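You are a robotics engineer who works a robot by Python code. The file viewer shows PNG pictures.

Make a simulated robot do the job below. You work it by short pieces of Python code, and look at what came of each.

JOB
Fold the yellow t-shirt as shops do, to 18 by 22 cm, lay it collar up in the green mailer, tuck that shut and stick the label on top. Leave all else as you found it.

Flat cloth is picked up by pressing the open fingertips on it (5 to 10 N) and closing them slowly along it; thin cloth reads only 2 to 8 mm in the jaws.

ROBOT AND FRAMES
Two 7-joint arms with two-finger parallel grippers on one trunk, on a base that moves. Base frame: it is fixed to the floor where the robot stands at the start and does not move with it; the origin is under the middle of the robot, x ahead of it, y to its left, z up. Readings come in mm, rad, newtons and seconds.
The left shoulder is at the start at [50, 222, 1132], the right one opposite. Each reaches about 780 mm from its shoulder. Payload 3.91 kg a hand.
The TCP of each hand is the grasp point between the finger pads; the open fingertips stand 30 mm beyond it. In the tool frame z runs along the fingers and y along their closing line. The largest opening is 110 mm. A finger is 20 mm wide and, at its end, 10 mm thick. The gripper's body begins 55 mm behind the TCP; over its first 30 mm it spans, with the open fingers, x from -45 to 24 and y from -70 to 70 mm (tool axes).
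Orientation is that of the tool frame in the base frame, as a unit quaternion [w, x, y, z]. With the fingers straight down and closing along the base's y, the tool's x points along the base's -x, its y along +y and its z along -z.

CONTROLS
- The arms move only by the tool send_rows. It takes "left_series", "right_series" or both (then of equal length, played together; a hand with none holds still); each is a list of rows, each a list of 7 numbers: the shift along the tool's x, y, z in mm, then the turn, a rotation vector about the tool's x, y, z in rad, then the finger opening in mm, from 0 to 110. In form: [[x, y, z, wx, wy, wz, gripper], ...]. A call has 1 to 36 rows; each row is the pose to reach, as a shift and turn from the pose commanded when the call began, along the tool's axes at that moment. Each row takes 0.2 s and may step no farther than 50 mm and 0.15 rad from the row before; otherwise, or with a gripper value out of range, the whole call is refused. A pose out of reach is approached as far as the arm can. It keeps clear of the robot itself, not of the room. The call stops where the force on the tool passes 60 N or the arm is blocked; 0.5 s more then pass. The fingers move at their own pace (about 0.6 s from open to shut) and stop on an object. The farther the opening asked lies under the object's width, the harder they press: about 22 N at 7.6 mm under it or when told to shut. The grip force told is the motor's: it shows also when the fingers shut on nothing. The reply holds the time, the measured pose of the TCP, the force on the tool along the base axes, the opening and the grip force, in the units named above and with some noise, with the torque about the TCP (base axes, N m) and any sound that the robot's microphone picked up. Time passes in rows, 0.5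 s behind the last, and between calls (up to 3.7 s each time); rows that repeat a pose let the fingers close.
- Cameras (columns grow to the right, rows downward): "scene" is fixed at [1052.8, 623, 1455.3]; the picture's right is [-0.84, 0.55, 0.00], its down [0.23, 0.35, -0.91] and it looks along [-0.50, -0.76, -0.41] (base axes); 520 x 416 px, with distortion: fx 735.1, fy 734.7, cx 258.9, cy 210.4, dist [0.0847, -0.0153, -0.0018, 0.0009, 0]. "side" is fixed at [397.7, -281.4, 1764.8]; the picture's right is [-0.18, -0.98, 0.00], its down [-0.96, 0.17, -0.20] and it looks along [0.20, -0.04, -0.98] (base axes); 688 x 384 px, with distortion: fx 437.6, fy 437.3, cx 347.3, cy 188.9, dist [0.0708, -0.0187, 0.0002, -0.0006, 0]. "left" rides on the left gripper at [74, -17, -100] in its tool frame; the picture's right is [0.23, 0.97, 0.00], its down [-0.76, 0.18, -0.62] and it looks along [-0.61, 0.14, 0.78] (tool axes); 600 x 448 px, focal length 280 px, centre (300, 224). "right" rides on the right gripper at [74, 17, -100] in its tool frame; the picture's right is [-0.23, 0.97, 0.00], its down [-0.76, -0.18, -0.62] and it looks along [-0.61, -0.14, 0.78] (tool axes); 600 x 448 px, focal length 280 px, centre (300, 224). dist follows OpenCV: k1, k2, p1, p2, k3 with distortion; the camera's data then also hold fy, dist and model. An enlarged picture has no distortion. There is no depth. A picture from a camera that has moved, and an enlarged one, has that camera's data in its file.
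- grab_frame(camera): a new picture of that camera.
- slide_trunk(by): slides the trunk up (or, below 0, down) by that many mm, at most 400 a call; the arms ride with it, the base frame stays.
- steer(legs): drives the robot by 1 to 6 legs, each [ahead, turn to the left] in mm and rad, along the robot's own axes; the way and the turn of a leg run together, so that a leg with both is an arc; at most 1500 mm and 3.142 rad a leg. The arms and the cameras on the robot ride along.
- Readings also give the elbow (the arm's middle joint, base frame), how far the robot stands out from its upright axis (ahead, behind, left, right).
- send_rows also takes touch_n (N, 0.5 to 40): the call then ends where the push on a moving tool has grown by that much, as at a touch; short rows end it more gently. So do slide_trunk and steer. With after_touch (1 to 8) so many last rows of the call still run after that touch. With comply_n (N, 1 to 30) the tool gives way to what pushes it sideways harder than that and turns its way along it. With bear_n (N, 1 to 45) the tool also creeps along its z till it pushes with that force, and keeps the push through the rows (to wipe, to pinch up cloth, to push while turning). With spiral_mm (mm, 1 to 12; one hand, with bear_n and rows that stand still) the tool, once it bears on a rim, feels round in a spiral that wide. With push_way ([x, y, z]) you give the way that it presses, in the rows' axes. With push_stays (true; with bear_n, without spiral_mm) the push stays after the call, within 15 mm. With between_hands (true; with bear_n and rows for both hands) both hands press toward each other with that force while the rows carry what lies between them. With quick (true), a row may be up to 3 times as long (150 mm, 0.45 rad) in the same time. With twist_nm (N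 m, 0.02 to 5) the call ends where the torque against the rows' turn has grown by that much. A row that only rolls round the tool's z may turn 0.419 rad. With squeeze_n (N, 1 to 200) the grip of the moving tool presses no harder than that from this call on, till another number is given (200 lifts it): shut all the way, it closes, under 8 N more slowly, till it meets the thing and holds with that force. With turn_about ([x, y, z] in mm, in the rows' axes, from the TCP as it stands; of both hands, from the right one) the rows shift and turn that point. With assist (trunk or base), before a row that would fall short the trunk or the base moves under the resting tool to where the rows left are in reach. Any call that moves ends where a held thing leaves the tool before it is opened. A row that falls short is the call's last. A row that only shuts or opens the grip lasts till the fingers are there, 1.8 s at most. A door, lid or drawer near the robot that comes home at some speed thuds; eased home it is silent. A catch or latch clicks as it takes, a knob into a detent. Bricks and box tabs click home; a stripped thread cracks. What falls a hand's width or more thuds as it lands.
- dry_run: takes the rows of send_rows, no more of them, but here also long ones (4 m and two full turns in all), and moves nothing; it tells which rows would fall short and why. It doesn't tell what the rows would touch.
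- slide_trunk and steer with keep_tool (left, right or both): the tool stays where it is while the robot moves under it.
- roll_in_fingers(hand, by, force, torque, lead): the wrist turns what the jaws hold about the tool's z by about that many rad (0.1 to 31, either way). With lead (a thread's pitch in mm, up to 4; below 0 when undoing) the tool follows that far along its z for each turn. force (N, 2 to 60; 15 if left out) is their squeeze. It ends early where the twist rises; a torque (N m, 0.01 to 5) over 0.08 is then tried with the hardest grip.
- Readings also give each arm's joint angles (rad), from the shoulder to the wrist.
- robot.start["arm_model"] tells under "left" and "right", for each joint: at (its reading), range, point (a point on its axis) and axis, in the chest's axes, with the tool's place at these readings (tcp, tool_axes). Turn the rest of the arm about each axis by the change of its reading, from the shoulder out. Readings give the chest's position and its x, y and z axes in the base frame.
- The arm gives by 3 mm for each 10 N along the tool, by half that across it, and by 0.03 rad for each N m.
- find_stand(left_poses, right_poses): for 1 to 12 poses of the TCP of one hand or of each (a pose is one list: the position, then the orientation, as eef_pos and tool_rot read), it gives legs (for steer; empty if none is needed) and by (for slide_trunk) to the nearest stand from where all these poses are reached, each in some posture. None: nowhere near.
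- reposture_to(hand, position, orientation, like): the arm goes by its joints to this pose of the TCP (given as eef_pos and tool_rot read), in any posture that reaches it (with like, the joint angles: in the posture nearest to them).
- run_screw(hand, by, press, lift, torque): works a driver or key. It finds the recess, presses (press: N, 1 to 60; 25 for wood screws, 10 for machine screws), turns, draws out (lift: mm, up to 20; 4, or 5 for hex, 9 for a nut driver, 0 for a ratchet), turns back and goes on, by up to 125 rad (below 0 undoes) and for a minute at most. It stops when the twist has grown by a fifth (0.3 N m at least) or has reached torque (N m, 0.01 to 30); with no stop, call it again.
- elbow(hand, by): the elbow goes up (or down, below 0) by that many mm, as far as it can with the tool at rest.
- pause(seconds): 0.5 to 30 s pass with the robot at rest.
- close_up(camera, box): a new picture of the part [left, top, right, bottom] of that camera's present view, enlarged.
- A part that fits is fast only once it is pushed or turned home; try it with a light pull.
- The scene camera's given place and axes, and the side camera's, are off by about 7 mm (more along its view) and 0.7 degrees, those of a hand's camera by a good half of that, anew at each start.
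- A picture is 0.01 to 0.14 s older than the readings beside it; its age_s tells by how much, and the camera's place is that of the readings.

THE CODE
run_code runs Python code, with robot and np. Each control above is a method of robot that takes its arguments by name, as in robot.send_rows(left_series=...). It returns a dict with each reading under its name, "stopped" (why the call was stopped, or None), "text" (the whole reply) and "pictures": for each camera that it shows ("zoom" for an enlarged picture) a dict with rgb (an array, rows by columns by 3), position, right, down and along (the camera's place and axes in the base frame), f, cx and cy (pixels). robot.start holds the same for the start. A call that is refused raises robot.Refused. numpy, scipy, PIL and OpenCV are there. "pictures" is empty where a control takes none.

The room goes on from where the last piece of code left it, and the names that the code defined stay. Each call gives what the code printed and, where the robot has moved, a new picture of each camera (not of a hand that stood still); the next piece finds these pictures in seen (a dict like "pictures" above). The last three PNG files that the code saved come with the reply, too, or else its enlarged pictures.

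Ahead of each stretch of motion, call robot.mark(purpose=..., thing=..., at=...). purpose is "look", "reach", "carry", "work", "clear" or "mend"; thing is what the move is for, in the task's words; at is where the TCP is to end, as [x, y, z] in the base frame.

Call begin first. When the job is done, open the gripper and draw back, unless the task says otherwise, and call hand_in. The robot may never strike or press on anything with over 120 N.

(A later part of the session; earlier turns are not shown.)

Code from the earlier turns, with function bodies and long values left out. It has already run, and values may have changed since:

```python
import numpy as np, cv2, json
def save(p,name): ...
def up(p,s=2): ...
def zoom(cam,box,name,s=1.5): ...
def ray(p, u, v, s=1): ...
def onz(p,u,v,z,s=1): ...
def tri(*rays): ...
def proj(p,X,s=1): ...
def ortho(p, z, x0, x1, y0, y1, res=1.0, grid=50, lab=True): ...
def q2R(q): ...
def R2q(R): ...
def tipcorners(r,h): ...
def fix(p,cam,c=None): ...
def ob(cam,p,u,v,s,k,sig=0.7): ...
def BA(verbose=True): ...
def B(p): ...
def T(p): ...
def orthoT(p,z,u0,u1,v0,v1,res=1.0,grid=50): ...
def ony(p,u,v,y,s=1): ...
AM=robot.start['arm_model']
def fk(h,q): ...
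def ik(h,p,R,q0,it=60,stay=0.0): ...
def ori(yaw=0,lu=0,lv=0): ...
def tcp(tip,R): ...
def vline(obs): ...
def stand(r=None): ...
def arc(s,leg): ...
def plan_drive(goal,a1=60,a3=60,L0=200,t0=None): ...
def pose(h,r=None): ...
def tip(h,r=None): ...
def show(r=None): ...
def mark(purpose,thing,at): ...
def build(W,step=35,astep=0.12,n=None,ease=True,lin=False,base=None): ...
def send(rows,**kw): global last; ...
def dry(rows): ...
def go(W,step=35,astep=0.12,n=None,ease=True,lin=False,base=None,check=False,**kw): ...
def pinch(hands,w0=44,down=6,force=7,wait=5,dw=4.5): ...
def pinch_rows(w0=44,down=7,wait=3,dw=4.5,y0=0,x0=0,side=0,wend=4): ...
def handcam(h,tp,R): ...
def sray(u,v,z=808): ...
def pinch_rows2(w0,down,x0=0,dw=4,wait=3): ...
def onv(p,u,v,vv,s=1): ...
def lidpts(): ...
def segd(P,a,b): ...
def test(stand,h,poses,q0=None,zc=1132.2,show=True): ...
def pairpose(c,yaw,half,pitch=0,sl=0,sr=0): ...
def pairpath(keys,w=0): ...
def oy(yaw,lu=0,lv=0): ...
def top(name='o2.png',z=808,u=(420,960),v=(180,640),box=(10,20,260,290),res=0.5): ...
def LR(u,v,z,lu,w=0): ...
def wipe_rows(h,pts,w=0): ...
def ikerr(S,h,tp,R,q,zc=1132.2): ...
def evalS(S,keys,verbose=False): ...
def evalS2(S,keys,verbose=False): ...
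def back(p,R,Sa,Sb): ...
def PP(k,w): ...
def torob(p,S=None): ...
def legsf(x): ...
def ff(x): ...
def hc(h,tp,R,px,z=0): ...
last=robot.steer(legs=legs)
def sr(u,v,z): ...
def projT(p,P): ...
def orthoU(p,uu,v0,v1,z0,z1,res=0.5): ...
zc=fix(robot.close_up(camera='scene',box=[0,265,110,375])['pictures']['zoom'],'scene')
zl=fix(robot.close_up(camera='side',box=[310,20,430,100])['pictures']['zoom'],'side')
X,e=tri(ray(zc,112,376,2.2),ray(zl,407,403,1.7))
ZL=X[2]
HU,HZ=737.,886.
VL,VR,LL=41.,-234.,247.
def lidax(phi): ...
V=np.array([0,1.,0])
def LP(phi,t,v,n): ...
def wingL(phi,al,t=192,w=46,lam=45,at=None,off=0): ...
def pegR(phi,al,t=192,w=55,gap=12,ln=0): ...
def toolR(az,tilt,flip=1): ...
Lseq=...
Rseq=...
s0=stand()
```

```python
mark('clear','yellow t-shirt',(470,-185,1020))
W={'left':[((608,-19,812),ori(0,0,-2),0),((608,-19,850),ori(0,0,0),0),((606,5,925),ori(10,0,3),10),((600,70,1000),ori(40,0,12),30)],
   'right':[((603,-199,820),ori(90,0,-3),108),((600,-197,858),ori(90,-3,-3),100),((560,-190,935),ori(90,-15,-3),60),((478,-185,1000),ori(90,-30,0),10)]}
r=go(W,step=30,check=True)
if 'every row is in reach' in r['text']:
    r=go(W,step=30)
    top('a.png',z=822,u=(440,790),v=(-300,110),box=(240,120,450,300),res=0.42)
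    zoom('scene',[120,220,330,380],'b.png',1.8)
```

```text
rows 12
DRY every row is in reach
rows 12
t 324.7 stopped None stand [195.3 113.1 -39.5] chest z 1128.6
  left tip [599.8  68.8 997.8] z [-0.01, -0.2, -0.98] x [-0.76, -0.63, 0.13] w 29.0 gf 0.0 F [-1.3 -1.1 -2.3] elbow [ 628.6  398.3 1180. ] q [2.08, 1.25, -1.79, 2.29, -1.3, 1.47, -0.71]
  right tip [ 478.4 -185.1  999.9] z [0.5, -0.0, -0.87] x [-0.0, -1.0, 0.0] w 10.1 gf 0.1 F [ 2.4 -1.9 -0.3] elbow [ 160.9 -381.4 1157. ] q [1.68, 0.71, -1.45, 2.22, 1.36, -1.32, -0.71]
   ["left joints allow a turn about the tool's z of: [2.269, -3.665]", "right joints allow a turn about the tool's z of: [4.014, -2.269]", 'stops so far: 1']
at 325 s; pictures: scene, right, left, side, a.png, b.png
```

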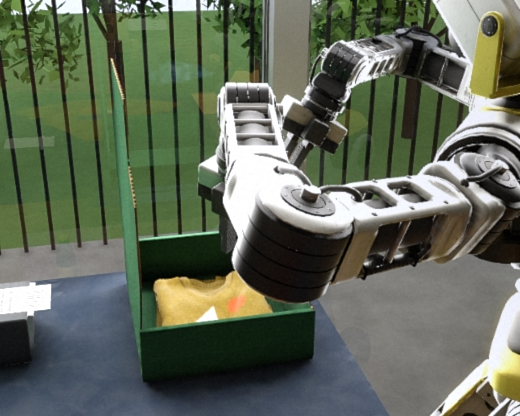

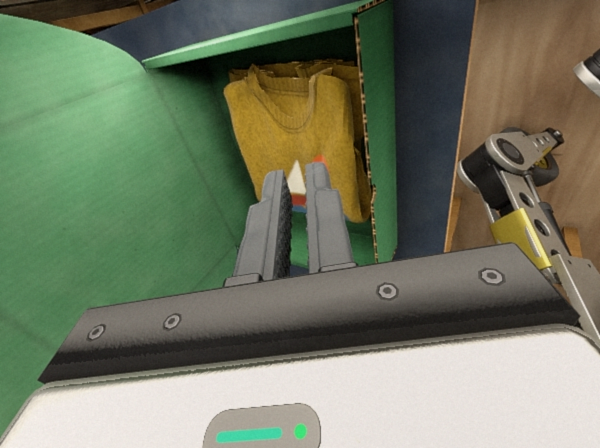

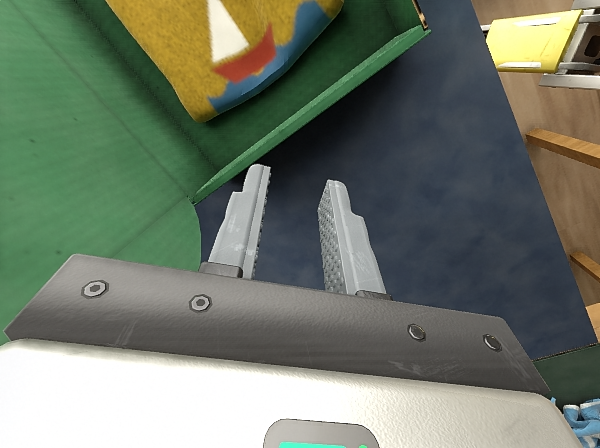

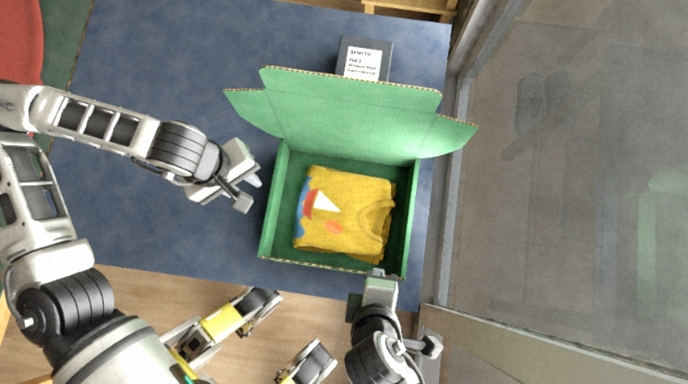

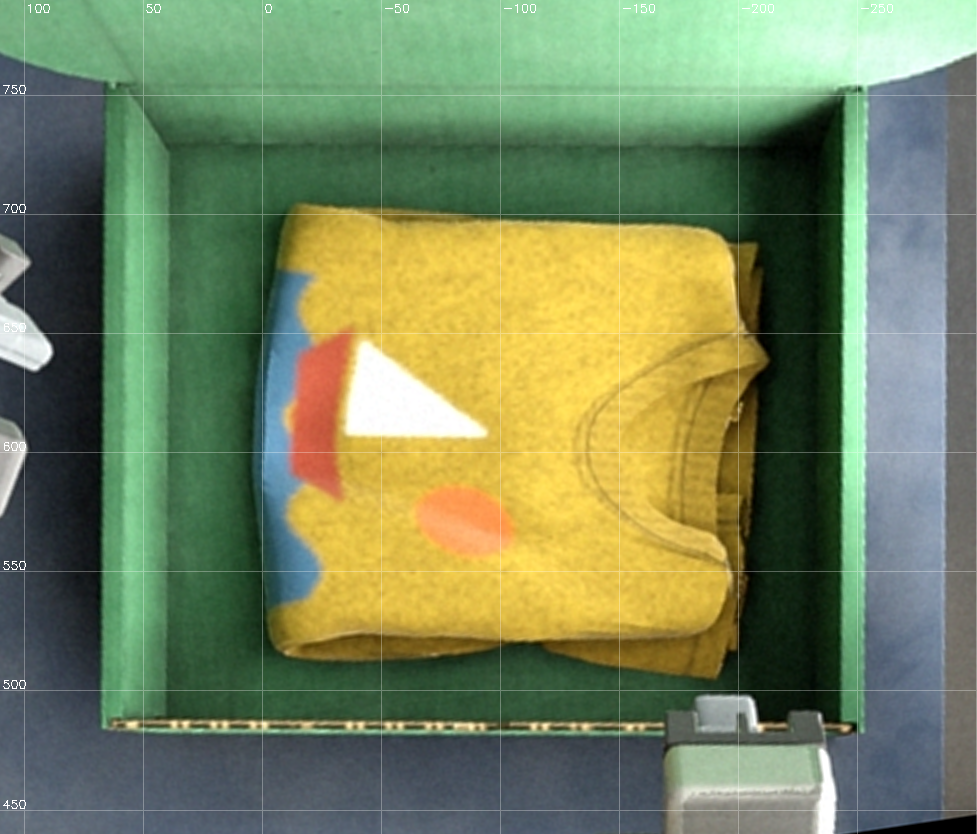

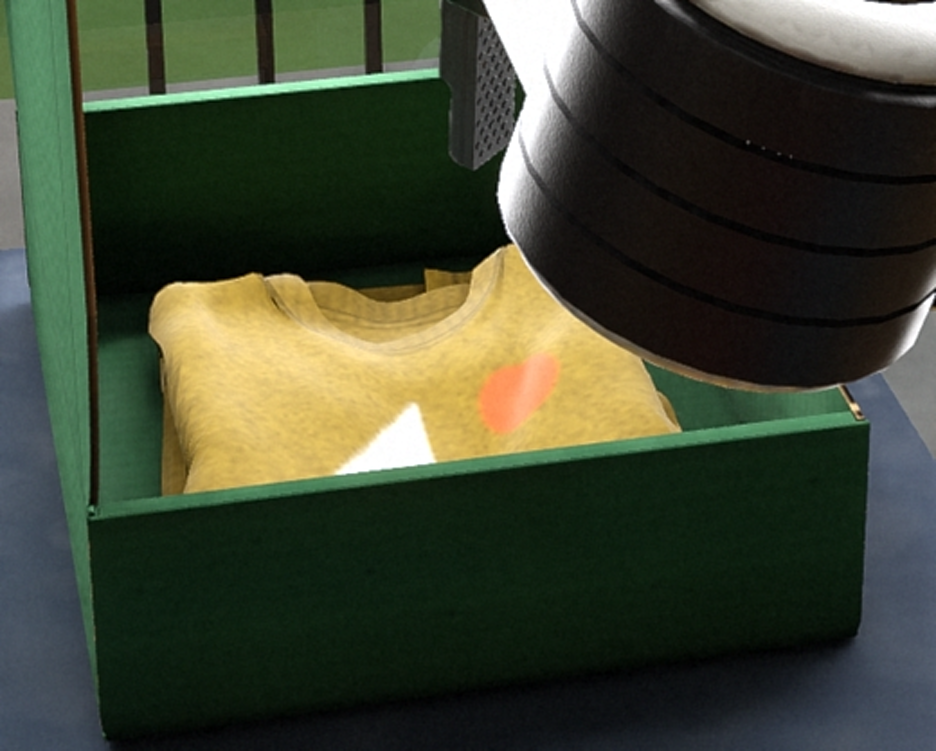

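```python
zz=fix(robot.close_up(camera='side',box=[240,120,450,300])['pictures']['zoom'],'side')
for z in (810,818,826):
    us=np.arange(730,490,-0.5);vs=np.arange(38,-232,-0.5);U_,V_=np.meshgrid(us,vs,indexing='ij')
    m=projT(zz,np.stack([U_.ravel(),V_.ravel(),np.full(U_.size,z)],1)).astype(np.float32)
    im=cv2.remap(zz['rgb'],m[:,0].reshape(U_.shape),m[:,1].reshape(U_.shape),cv2.INTER_LINEAR).astype(int)
    mask=((im[...,0]>im[...,1]*0.98)&(im[...,0]>im[...,2]+25)|(im[...,2]>im[...,1]+8)).astype(np.uint8)
    mask=cv2.morphologyEx(mask,cv2.MORPH_OPEN,np.ones((3,3)));mask=cv2.morphologyEx(mask,cv2.MORPH_CLOSE,np.ones((7,7)))
    c=max(cv2.findContours(mask,cv2.RETR_EXTERNAL,cv2.CHAIN_APPROX_NONE)[0],key=cv2.contourArea)
    (cx,cy),(w_,h_),a=cv2.minAreaRect(c);print(z,round(w_/2,1),round(h_/2,1),round(a,1),'area',cv2.contourArea(c)/4/(w_*h_/4))
zoom('right',[200,30,420,230],'a.png',1.8)
```

```text
810 214.6 193.4 3.2 area 0.9201578311600678
818 212.7 191.9 3.1 area 0.9203247174737019
826 211.0 190.2 3.2 area 0.9200056564818486
at 325 s; pictures: a.png
```

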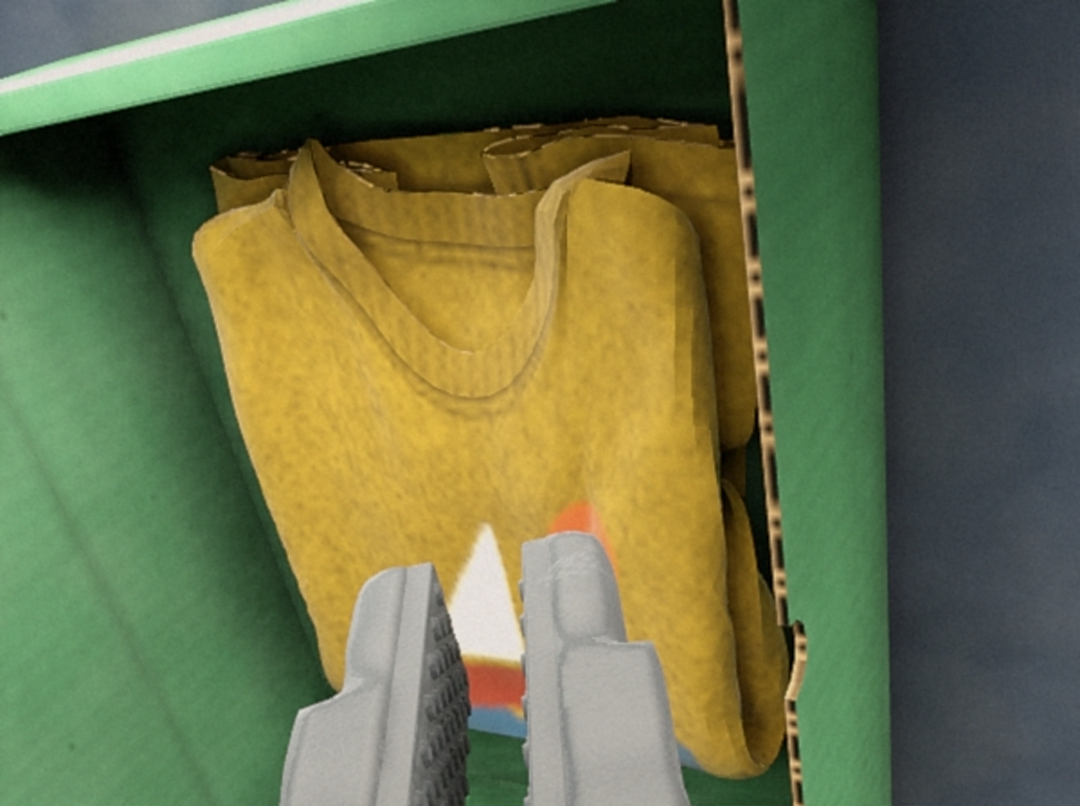

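```python
Sg=arc(stand(),(-75,0.40));print(np.round(Sg))
pl,Rl=back(tip('left'),pose('left')[1],Sg,stand());print(pl.round())
mark('reach','green mailer (lid)',pl+[0,0,30])
last=robot.steer(legs=[[-75,0.40]]);show()
```

```text
[130. 148. -17.]
[519. 265. 998.]
t 326.5 stopped None stand [129.  146.4 -17.4] chest z 1128.6
  left tip [520.3 261.2 998. ] z [0.07, -0.19, -0.98] x [-0.47, -0.87, 0.13] w 29.0 gf 0.1 F [-0.1  0.6  0.3] elbow [ 422.2  576.9 1180. ] q [2.08, 1.25, -1.78, 2.29, -1.3, 1.47, -0.71]
  right tip [ 503.5  -19.3 1000.5] z [0.46, 0.19, -0.87] x [0.38, -0.93, 0.0] w 10.1 gf 0.2 F [ 2.7  0.3 -0.9] elbow [ 284.3 -322.  1158. ] q [1.68, 0.71, -1.45, 2.21, 1.37, -1.33, -0.71]
   ['stops so far: 1']
at 327 s; pictures: scene, right, left, side
```

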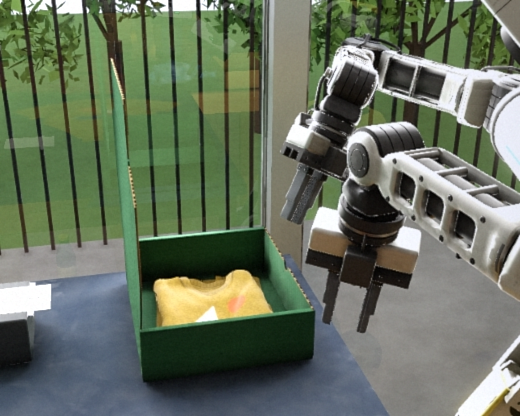

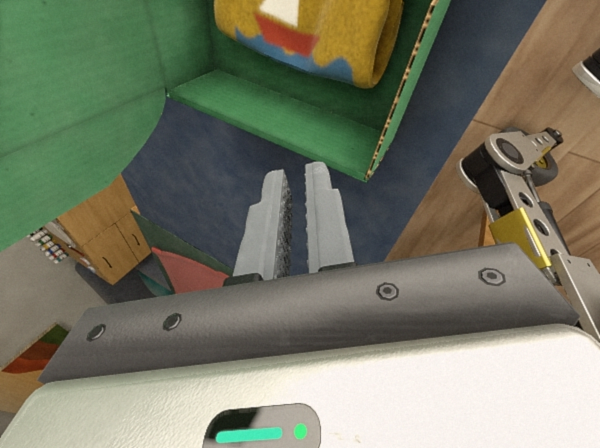

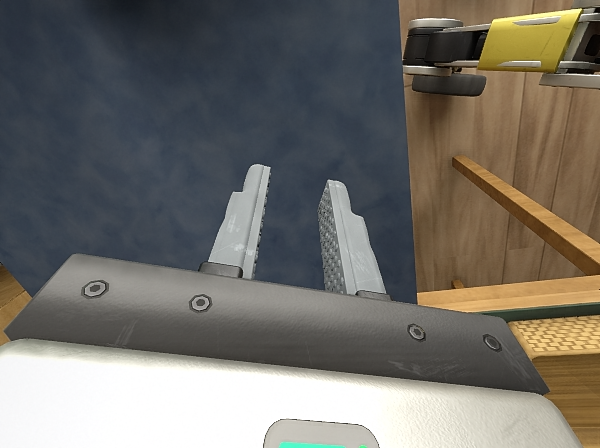

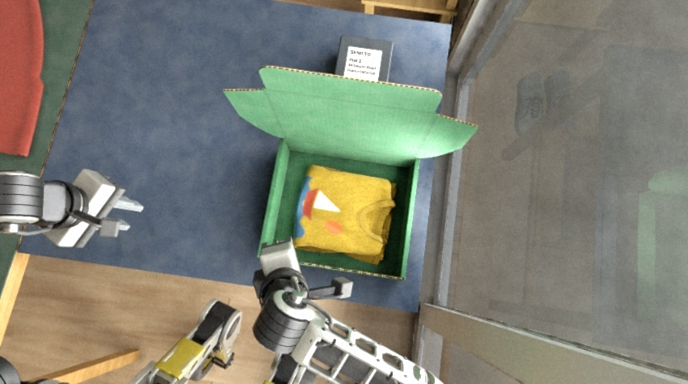

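```python
za=fix(robot.close_up(camera='scene',box=[80,120,180,220])['pictures']['zoom'],'scene');save(up(za,2),'a.png')
zb=fix(robot.close_up(camera='side',box=[215,55,325,155])['pictures']['zoom'],'side');save(up(zb,2),'b.png')
zc2=fix(robot.close_up(camera='scene',box=[100,290,200,390])['pictures']['zoom'],'scene');save(up(zc2,2),'c.png')
```

```text
at 327 s; pictures: a.png, b.png, c.png
```

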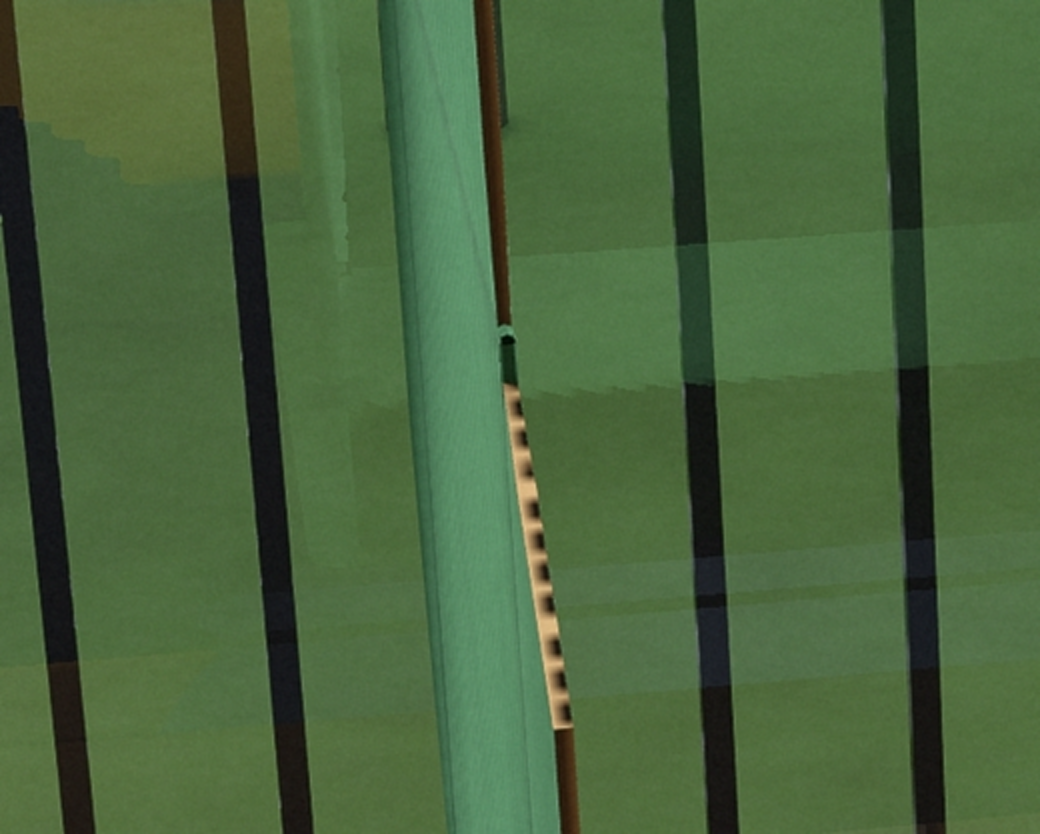

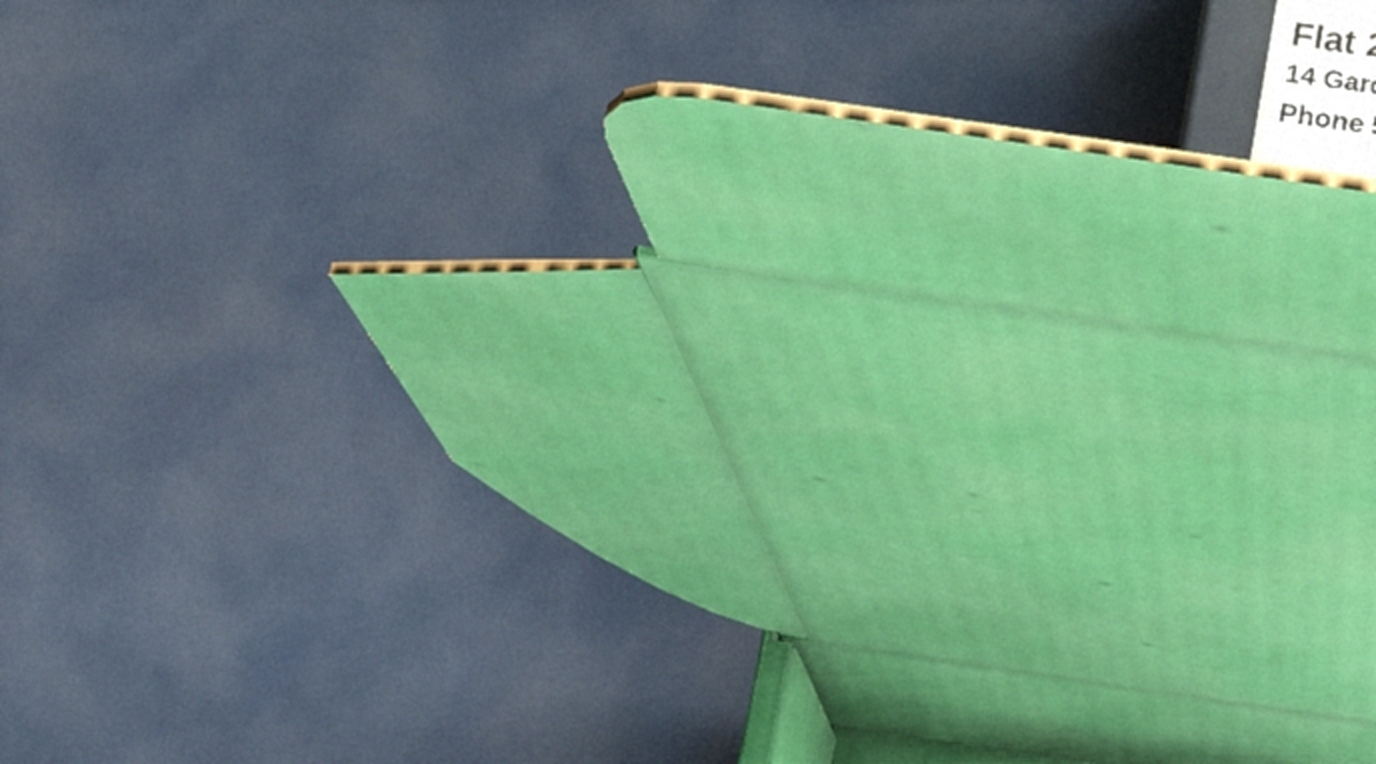

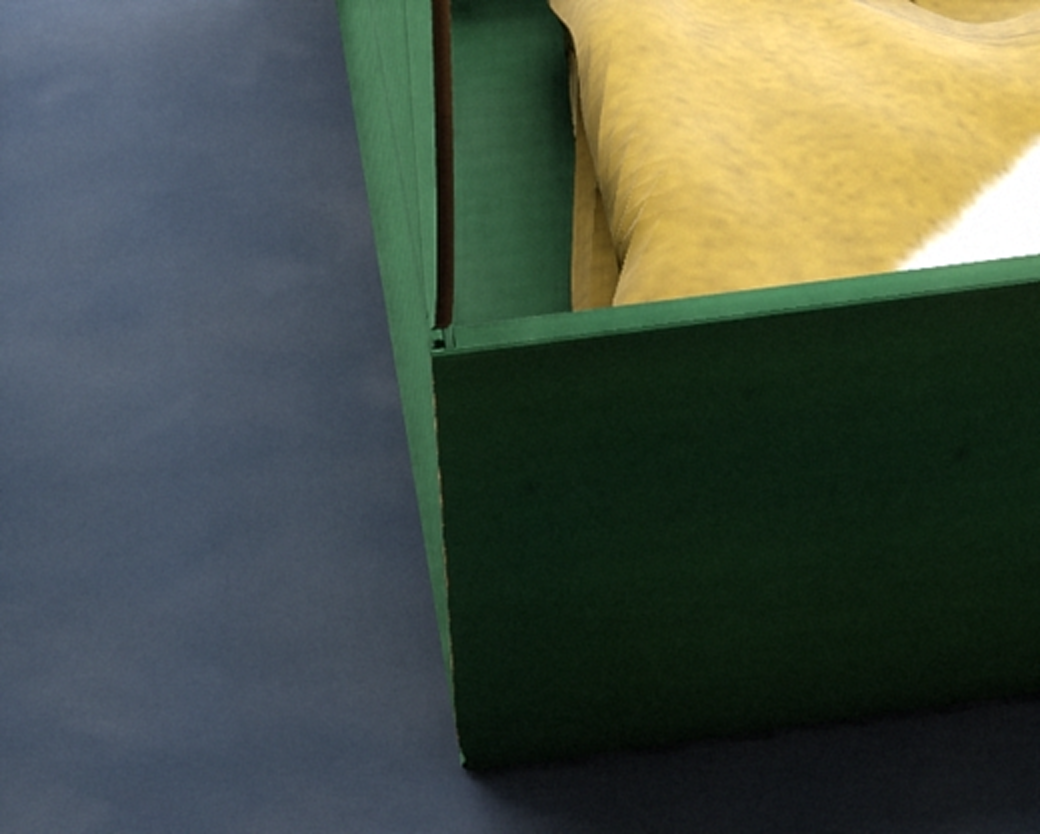

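```python
for nm,a,b in [('wing tip',ray(za,563,729,2),ray(zb,331,269,2)),('wing root',ray(za,511,385,2),ray(zb,636,264,2)),('lid corner',ray(za,507,338,2),ray(zb,637,251,2)),('wall rear outer',ray(zc2,433,354,2),ray(zb,764,633,2))]:
    X,e=tri(a,b);print(nm,T(X).round(1),e)
def onu(p,x,y,uu,s=1):
    o,d=ray(p,x,y,s);o=T(o);d=T(d);return o+d*(uu-o[0])/d[0]
for nm,p in [('crease top',(645,275)),('crease bot',(806,636)),('hinge mid',(1300,712)),('tuck crease',(700,266)),('tuck top',(700,98)),('kink',(452,458))]: print(nm,onu(zb,*p,735.5,2).round(1))
```

```text
wing tip [ 736.9  113.5 1101.5] [0.0, 0.0]
wing root [ 736.5   41.5 1128.1] [0.1, 0.1]
lid corner [ 736.4   39.9 1135.1] [0.2, 0.2]
wall rear outer [737.1  52.  885.5] [1.6, 1.6]
crease top [ 735.5   40.1 1125. ]
crease bot [735.5  40.1 888.1]
hinge mid [735.5 -97.9 882.1]
tuck crease [ 735.5   27.  1133.6]
tuck top [ 735.5   13.6 1210.2]
kink [735.5 113.3 994.5]
at 327 s; pictures: none, as the robot has not moved
```

```python
HU,HZ,VL,VR,LL=736.7,884.,40.,-234.,250.
LAM=35
g,Rg=wingL(0,0,t=192,w=45,lam=LAM);ax=-Rg[:,2]
W={'left':[((640,205,1100),ori(78,0,24),28),(g+ax*72+[-12,0,0],Rg,26),(g+ax*42,Rg,24),(g,Rg,22)],
   'right':[((520,-150,1060),ori(90,-31,0),0),((570,-262,1118),ori(90,-33,0),0),((595,-285,1132),ori(90,-33,0),0),((608,-292,1136),ori(90,-33,0),0)]}
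r=go(W,step=32,check=True)
if 'every row is in reach' in r['text']:
    mark('reach','green mailer (left wing of the lid)',g+30*ax)
    r=go(W,step=32)
    zoom('scene',[60,60,260,260],'a.png',1.8)
```

```text
rows 14
DRY every row is in reach
rows 14
t 329.8 stopped None stand [128.8 146.4 -17.4] chest z 1128.0
  left tip [ 736.2   84.4 1075.3] z [-0.0, -0.57, -0.82] x [0.0, -0.82, 0.57] w 23.0 gf 0.1 F [-1.7 -0.5  0.5] elbow [ 526.1  401.1 1204. ] q [1.87, 0.55, -1.69, 1.05, -0.94, 1.3, -0.79]
  right tip [ 607.8 -292.  1136. ] z [0.55, 0.0, -0.84] x [0.0, -1.0, -0.0] w 0.0 gf 16.7 F [ 2.4 -1.7 -1. ] elbow [ 237.1 -344.6 1188. ] q [1.84, 0.87, -1.32, 1.4, 1.53, -1.48, -1.32]
   ["left joints allow a turn about the tool's z of: [2.269, -4.189]", "right joints allow a turn about the tool's z of: [4.189, -1.571]", 'stops so far: 1']
at 330 s; pictures: scene, right, left, side, a.png
```

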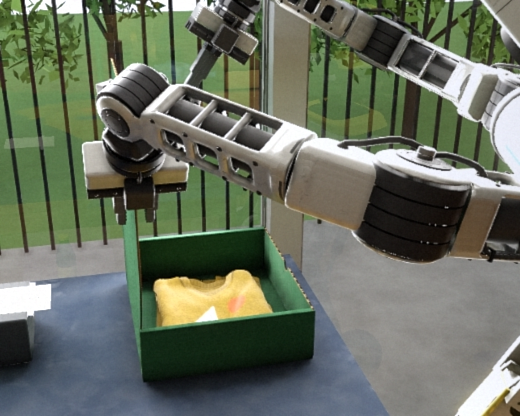

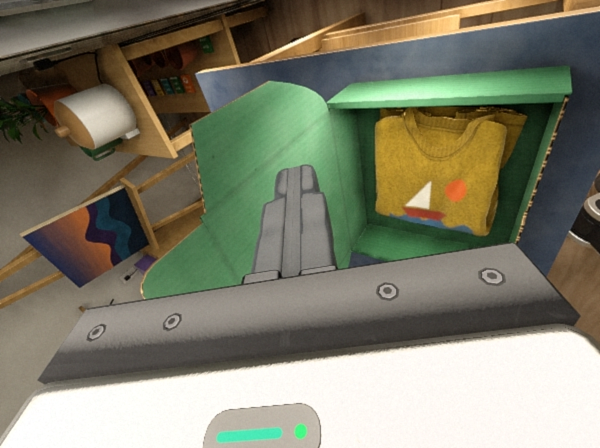

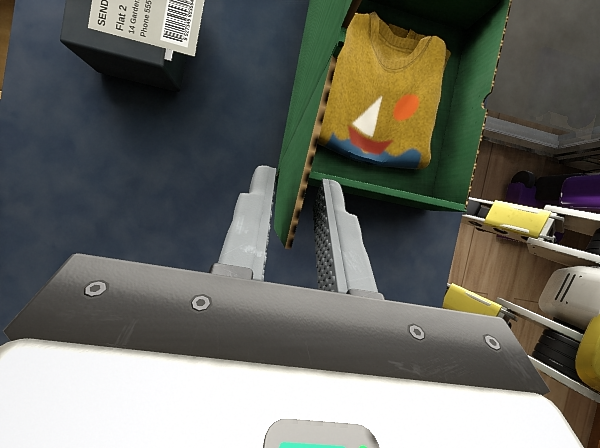

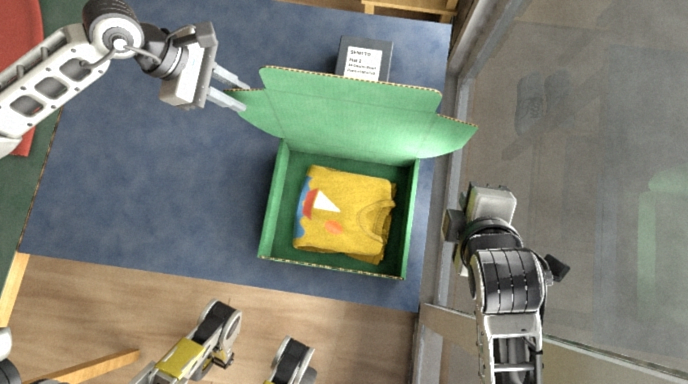

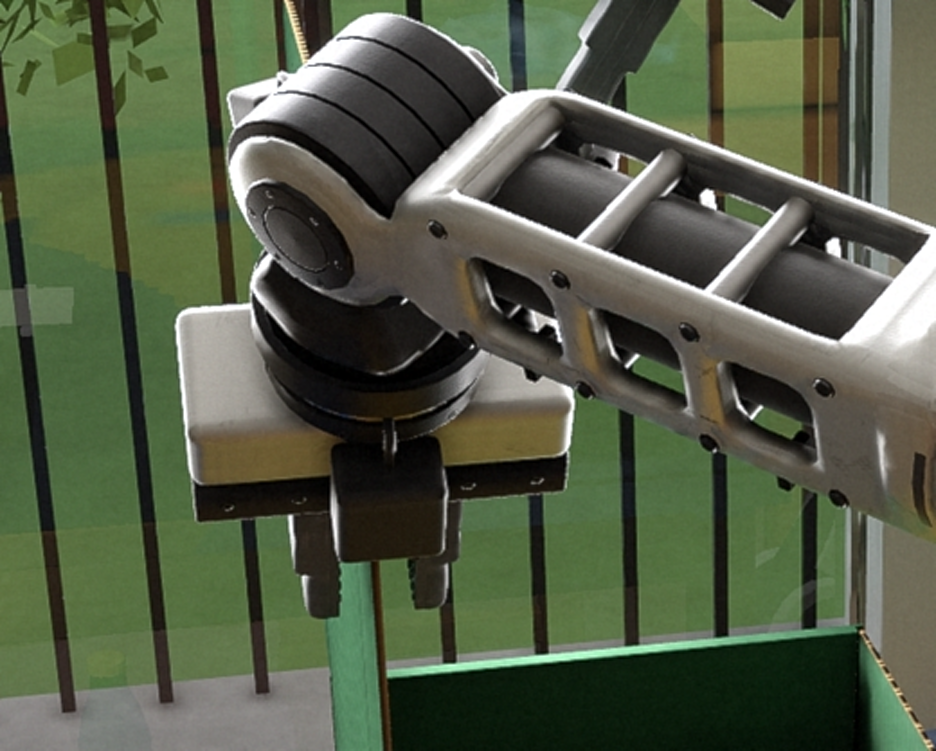

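```python
mark('work','green mailer (tip the lid forward)',wingL(32,0,t=192,w=45,lam=LAM)[0]+[-13,17,21])
r=send({'left_series':[[0,0,0,0,0,0,0]]})
W={'left':[(*wingL(p,0,t=192,w=45,lam=LAM),0) for p in (8,16,24,32)]}
r=go(W,step=16,astep=0.07)
print(r['text'][-400:])
zoom('scene',[80,60,330,390],'a.png',2)
```

```text
t 330.3 stopped None stand [128.8 146.4 -17.4] chest z 1128.0
  left tip [ 736.2   84.5 1075.1] z [0.0, -0.57, -0.82] x [0.0, -0.82, 0.57] w 2.4 gf 22.4 F [-1.6 -0.   0.5] elbow [ 525.7  402.1 1204. ] q [1.87, 0.55, -1.69, 1.05, -0.94, 1.29, -0.79]
  right tip [ 607.8 -292.1 1136.1] z [0.55, 0.0, -0.84] x [0.0, -1.0, -0.0] w 0.0 gf 16.8 F [ 2.5 -1.7 -1.1] elbow [ 236.2 -344.9 1188. ] q [1.84, 0.87, -1.32, 1.4, 1.53, -1.48, -1.32]
   ["left joints allow a turn about the tool's z of: [2.269, -4.189]", 'stops so far: 1']
rows 10
t 332.7 stopped None stand [128.8 146.4 -17.4] chest z 1127.7
  left tip [ 634.5   85.3 1047.6] z [0.43, -0.58, -0.7] x [-0.3, -0.82, 0.49] w 2.4 gf 21.8 F [ 0.1 -2.   1. ] elbow [ 483.4  494.3 1221.1] q [2.07, 0.87, -1.9, 2.07, -1.76, 0.81, -0.09]
  right tip [ 607.8 -292.  1136.1] z [0.55, 0.0, -0.84] x [0.0, -1.0, -0.0] w 0.0 gf 17.2 F [ 2.  -1.9 -1. ] elbow [ 237.1 -344.6 1187. ] q [1.84, 0.87, -1.32, 1.4, 1.53, -1.48, -1.32]
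   ["left joints allow a turn about the tool's z of: [2.967, -3.142]", 'stops so far: 1']
, 1.403, 1.531, -1.484, -1.321]
right_elbow: [112.0, -403.0, 1187.0]
left joints allow a turn about the tool's z of: [2.967, -3.142]
trunk travel left (down, up): [-371.0, 112.0]
robot x, y, heading: [169.5, 96.5, -0.635]
stands out: [600.0, 290.0, 500.0, 500.0]
chest position: [170.1, 96.2, 1127.7]
chest axes: [[0.8061, -0.5917, -0.0001], [0.5917, 0.8061, 0.0], [0.0001, 0.0, 1.0]]
stops so far: 1
at 333 s; pictures: scene, left, side, a.png
```

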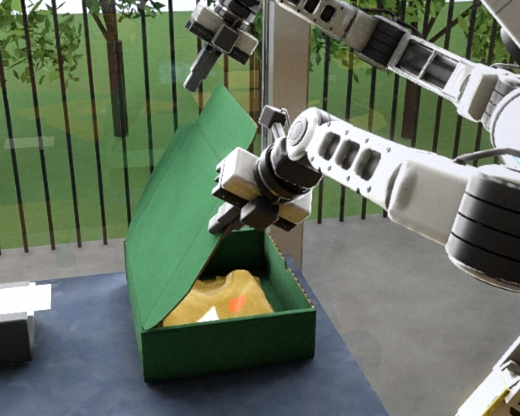

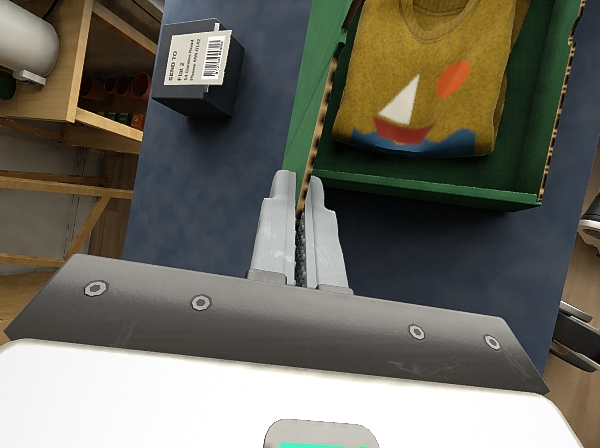

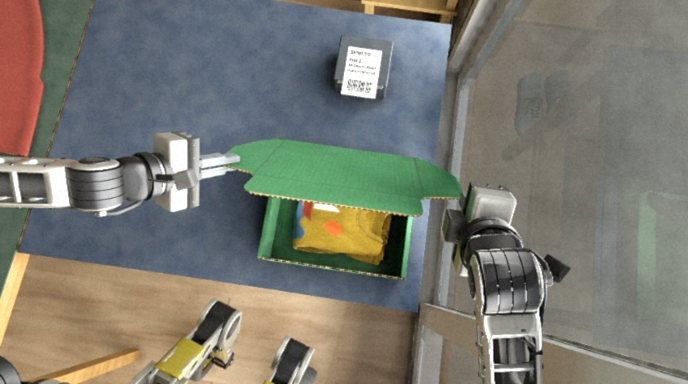

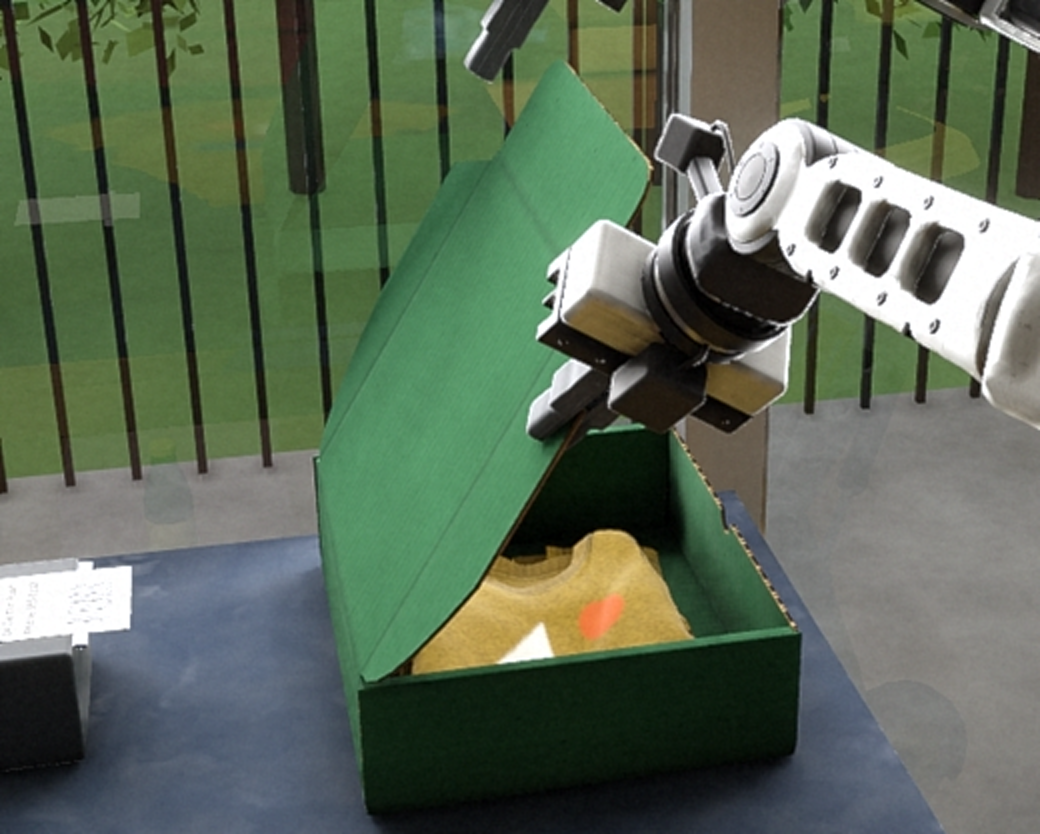

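```python
OFF=np.zeros(3)
WING=[(0,4),(10,6),(35,29),(58,68),(73.5,110),(73.5,217.5),(0,244)]
def wire(phi,aL,aR,be):
    a,b=lidax(phi);L=[]
    L.append([LP(phi,0,VL,0),LP(phi,LL,VL,0),LP(phi,LL,VR,0),LP(phi,0,VR,0),LP(phi,0,VL,0)])
    for v0,sg,al in((VL,1,aL),(VR,-1,aR)):
        d=sg*np.cos(np.radians(al))*V+np.sin(np.radians(al))*b
        L.append([LP(phi,t,v0,0)+w*d for w,t in WING])
    e=np.cos(np.radians(be))*a+np.sin(np.radians(be))*b
    L.append([LP(phi,LL,v,0)+s*e for v,s in[(36,0),(36,60),(31,71),(20,76.5),(-213,76.5),(-225,71),(-230,60),(-230,0)]])
    L.append([np.array(p,float) for p in[(738,52,885),(482,52,885),(482,-246,885),(738,-246,885)]])
    L.append([np.array(p,float) for p in[(738,52,885),(738,52,800),(482,52,800),(482,52,885)]])
    return [np.array(l)+OFF for l in L]
def over(cam,box,name,st,s=1.7,p=None):
    p=p or fix(robot.close_up(camera=cam,box=box)['pictures']['zoom'],cam)
    im=np.ascontiguousarray(np.array(up(p,s)))
    for l in wire(*st):
        m=(projT(p,l)+0.5)*s-0.5
        cv2.polylines(im,[np.round(m*16).astype(np.int32)],False,(255,0,0),1,cv2.LINE_AA,4)
    save(im,name);return p
p1=over('side',[215,110,485,300],'a.png',(32,0,0,0),1.8)
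p2=over('scene',[80,60,330,390],'b.png',(32,0,0,0),2)
```

```text
at 333 s; pictures: a.png, b.png
```

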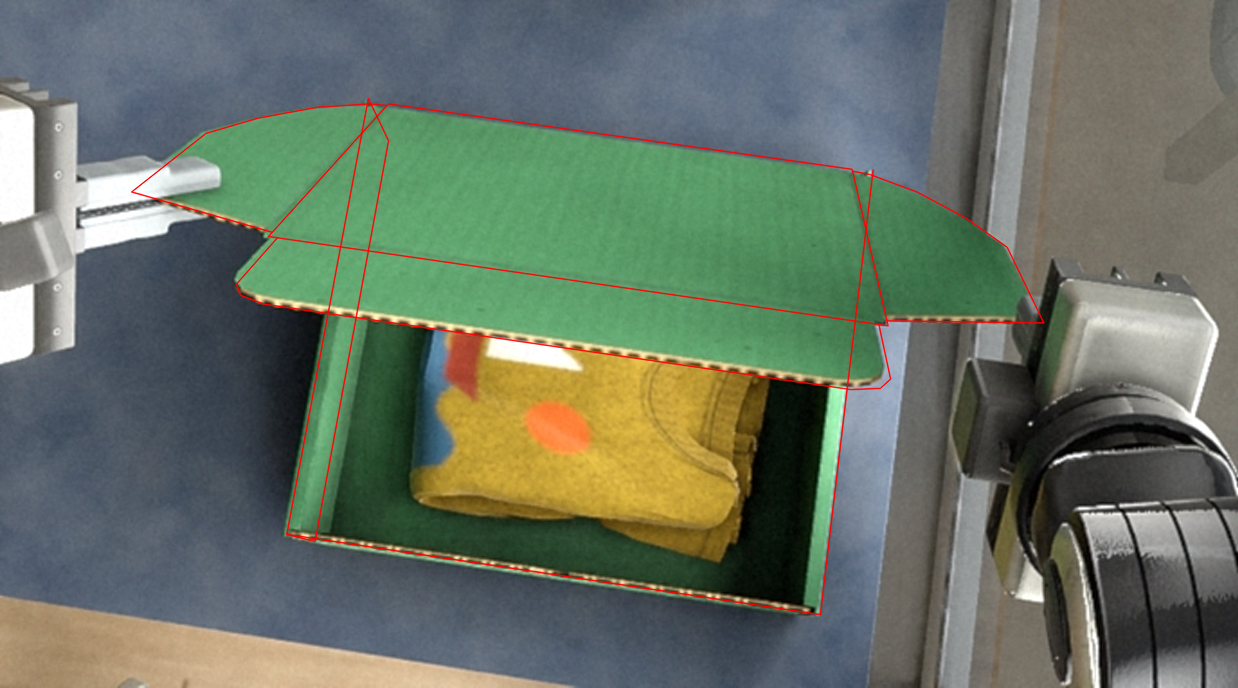

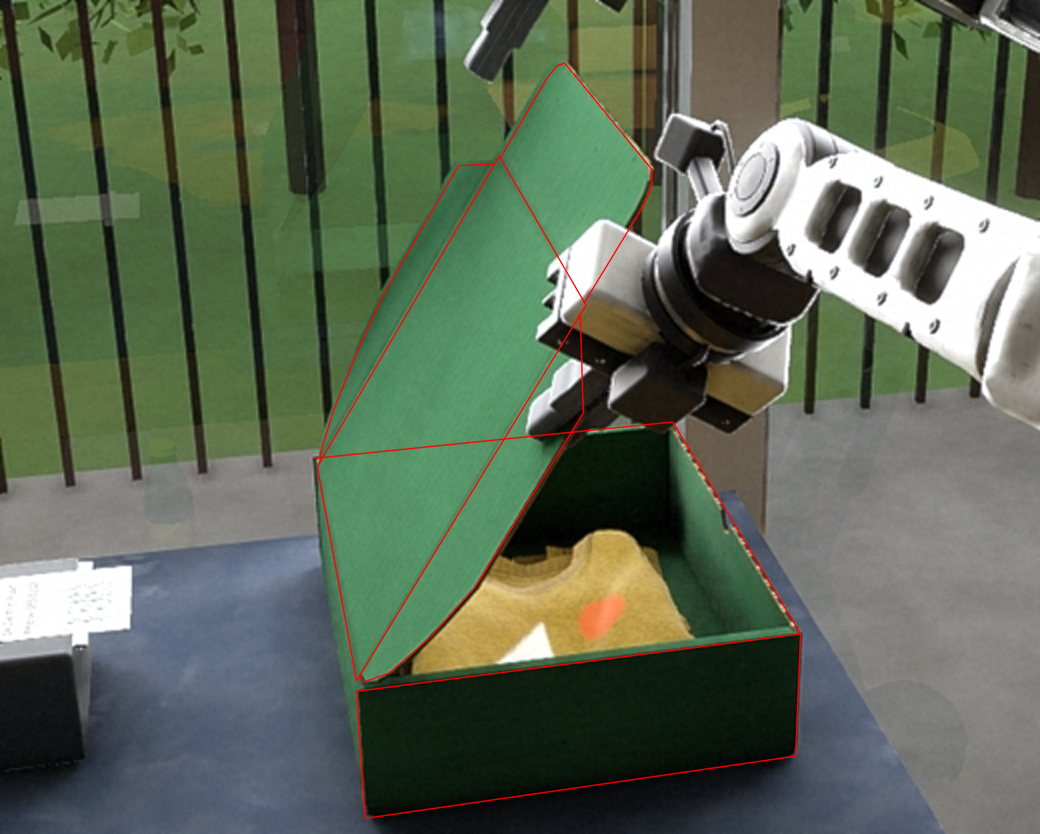

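```python
for p in [(452,458),(560,527),(640,577),(700,607),(740,623),(765,630),(790,635)]:
    X=onu(zb,*p,735.3,2);print(p,'w %.1f t %.1f'%(X[1]-VL,X[2]-HZ))
z1=fix(robot.close_up(camera='scene',box=[130,280,210,350])['pictures']['zoom'],'scene');save(up(z1,2.2),'a.png')
z2=fix(robot.close_up(camera='side',box=[395,145,475,205])['pictures']['zoom'],'side');save(up(z2,1.8),'b.png')
zoom('right',[150,0,450,230],'c.png',1.8)
```

```text
(452, 458) w 73.1 t 111.1
(560, 527) w 55.1 t 69.4
(640, 577) w 40.4 t 36.8
(700, 607) w 27.4 t 17.7
(740, 623) w 17.9 t 8.2
(765, 630) w 11.4 t 4.9
(790, 635) w 4.6 t 3.5
at 333 s; pictures: a.png, b.png, c.png
```

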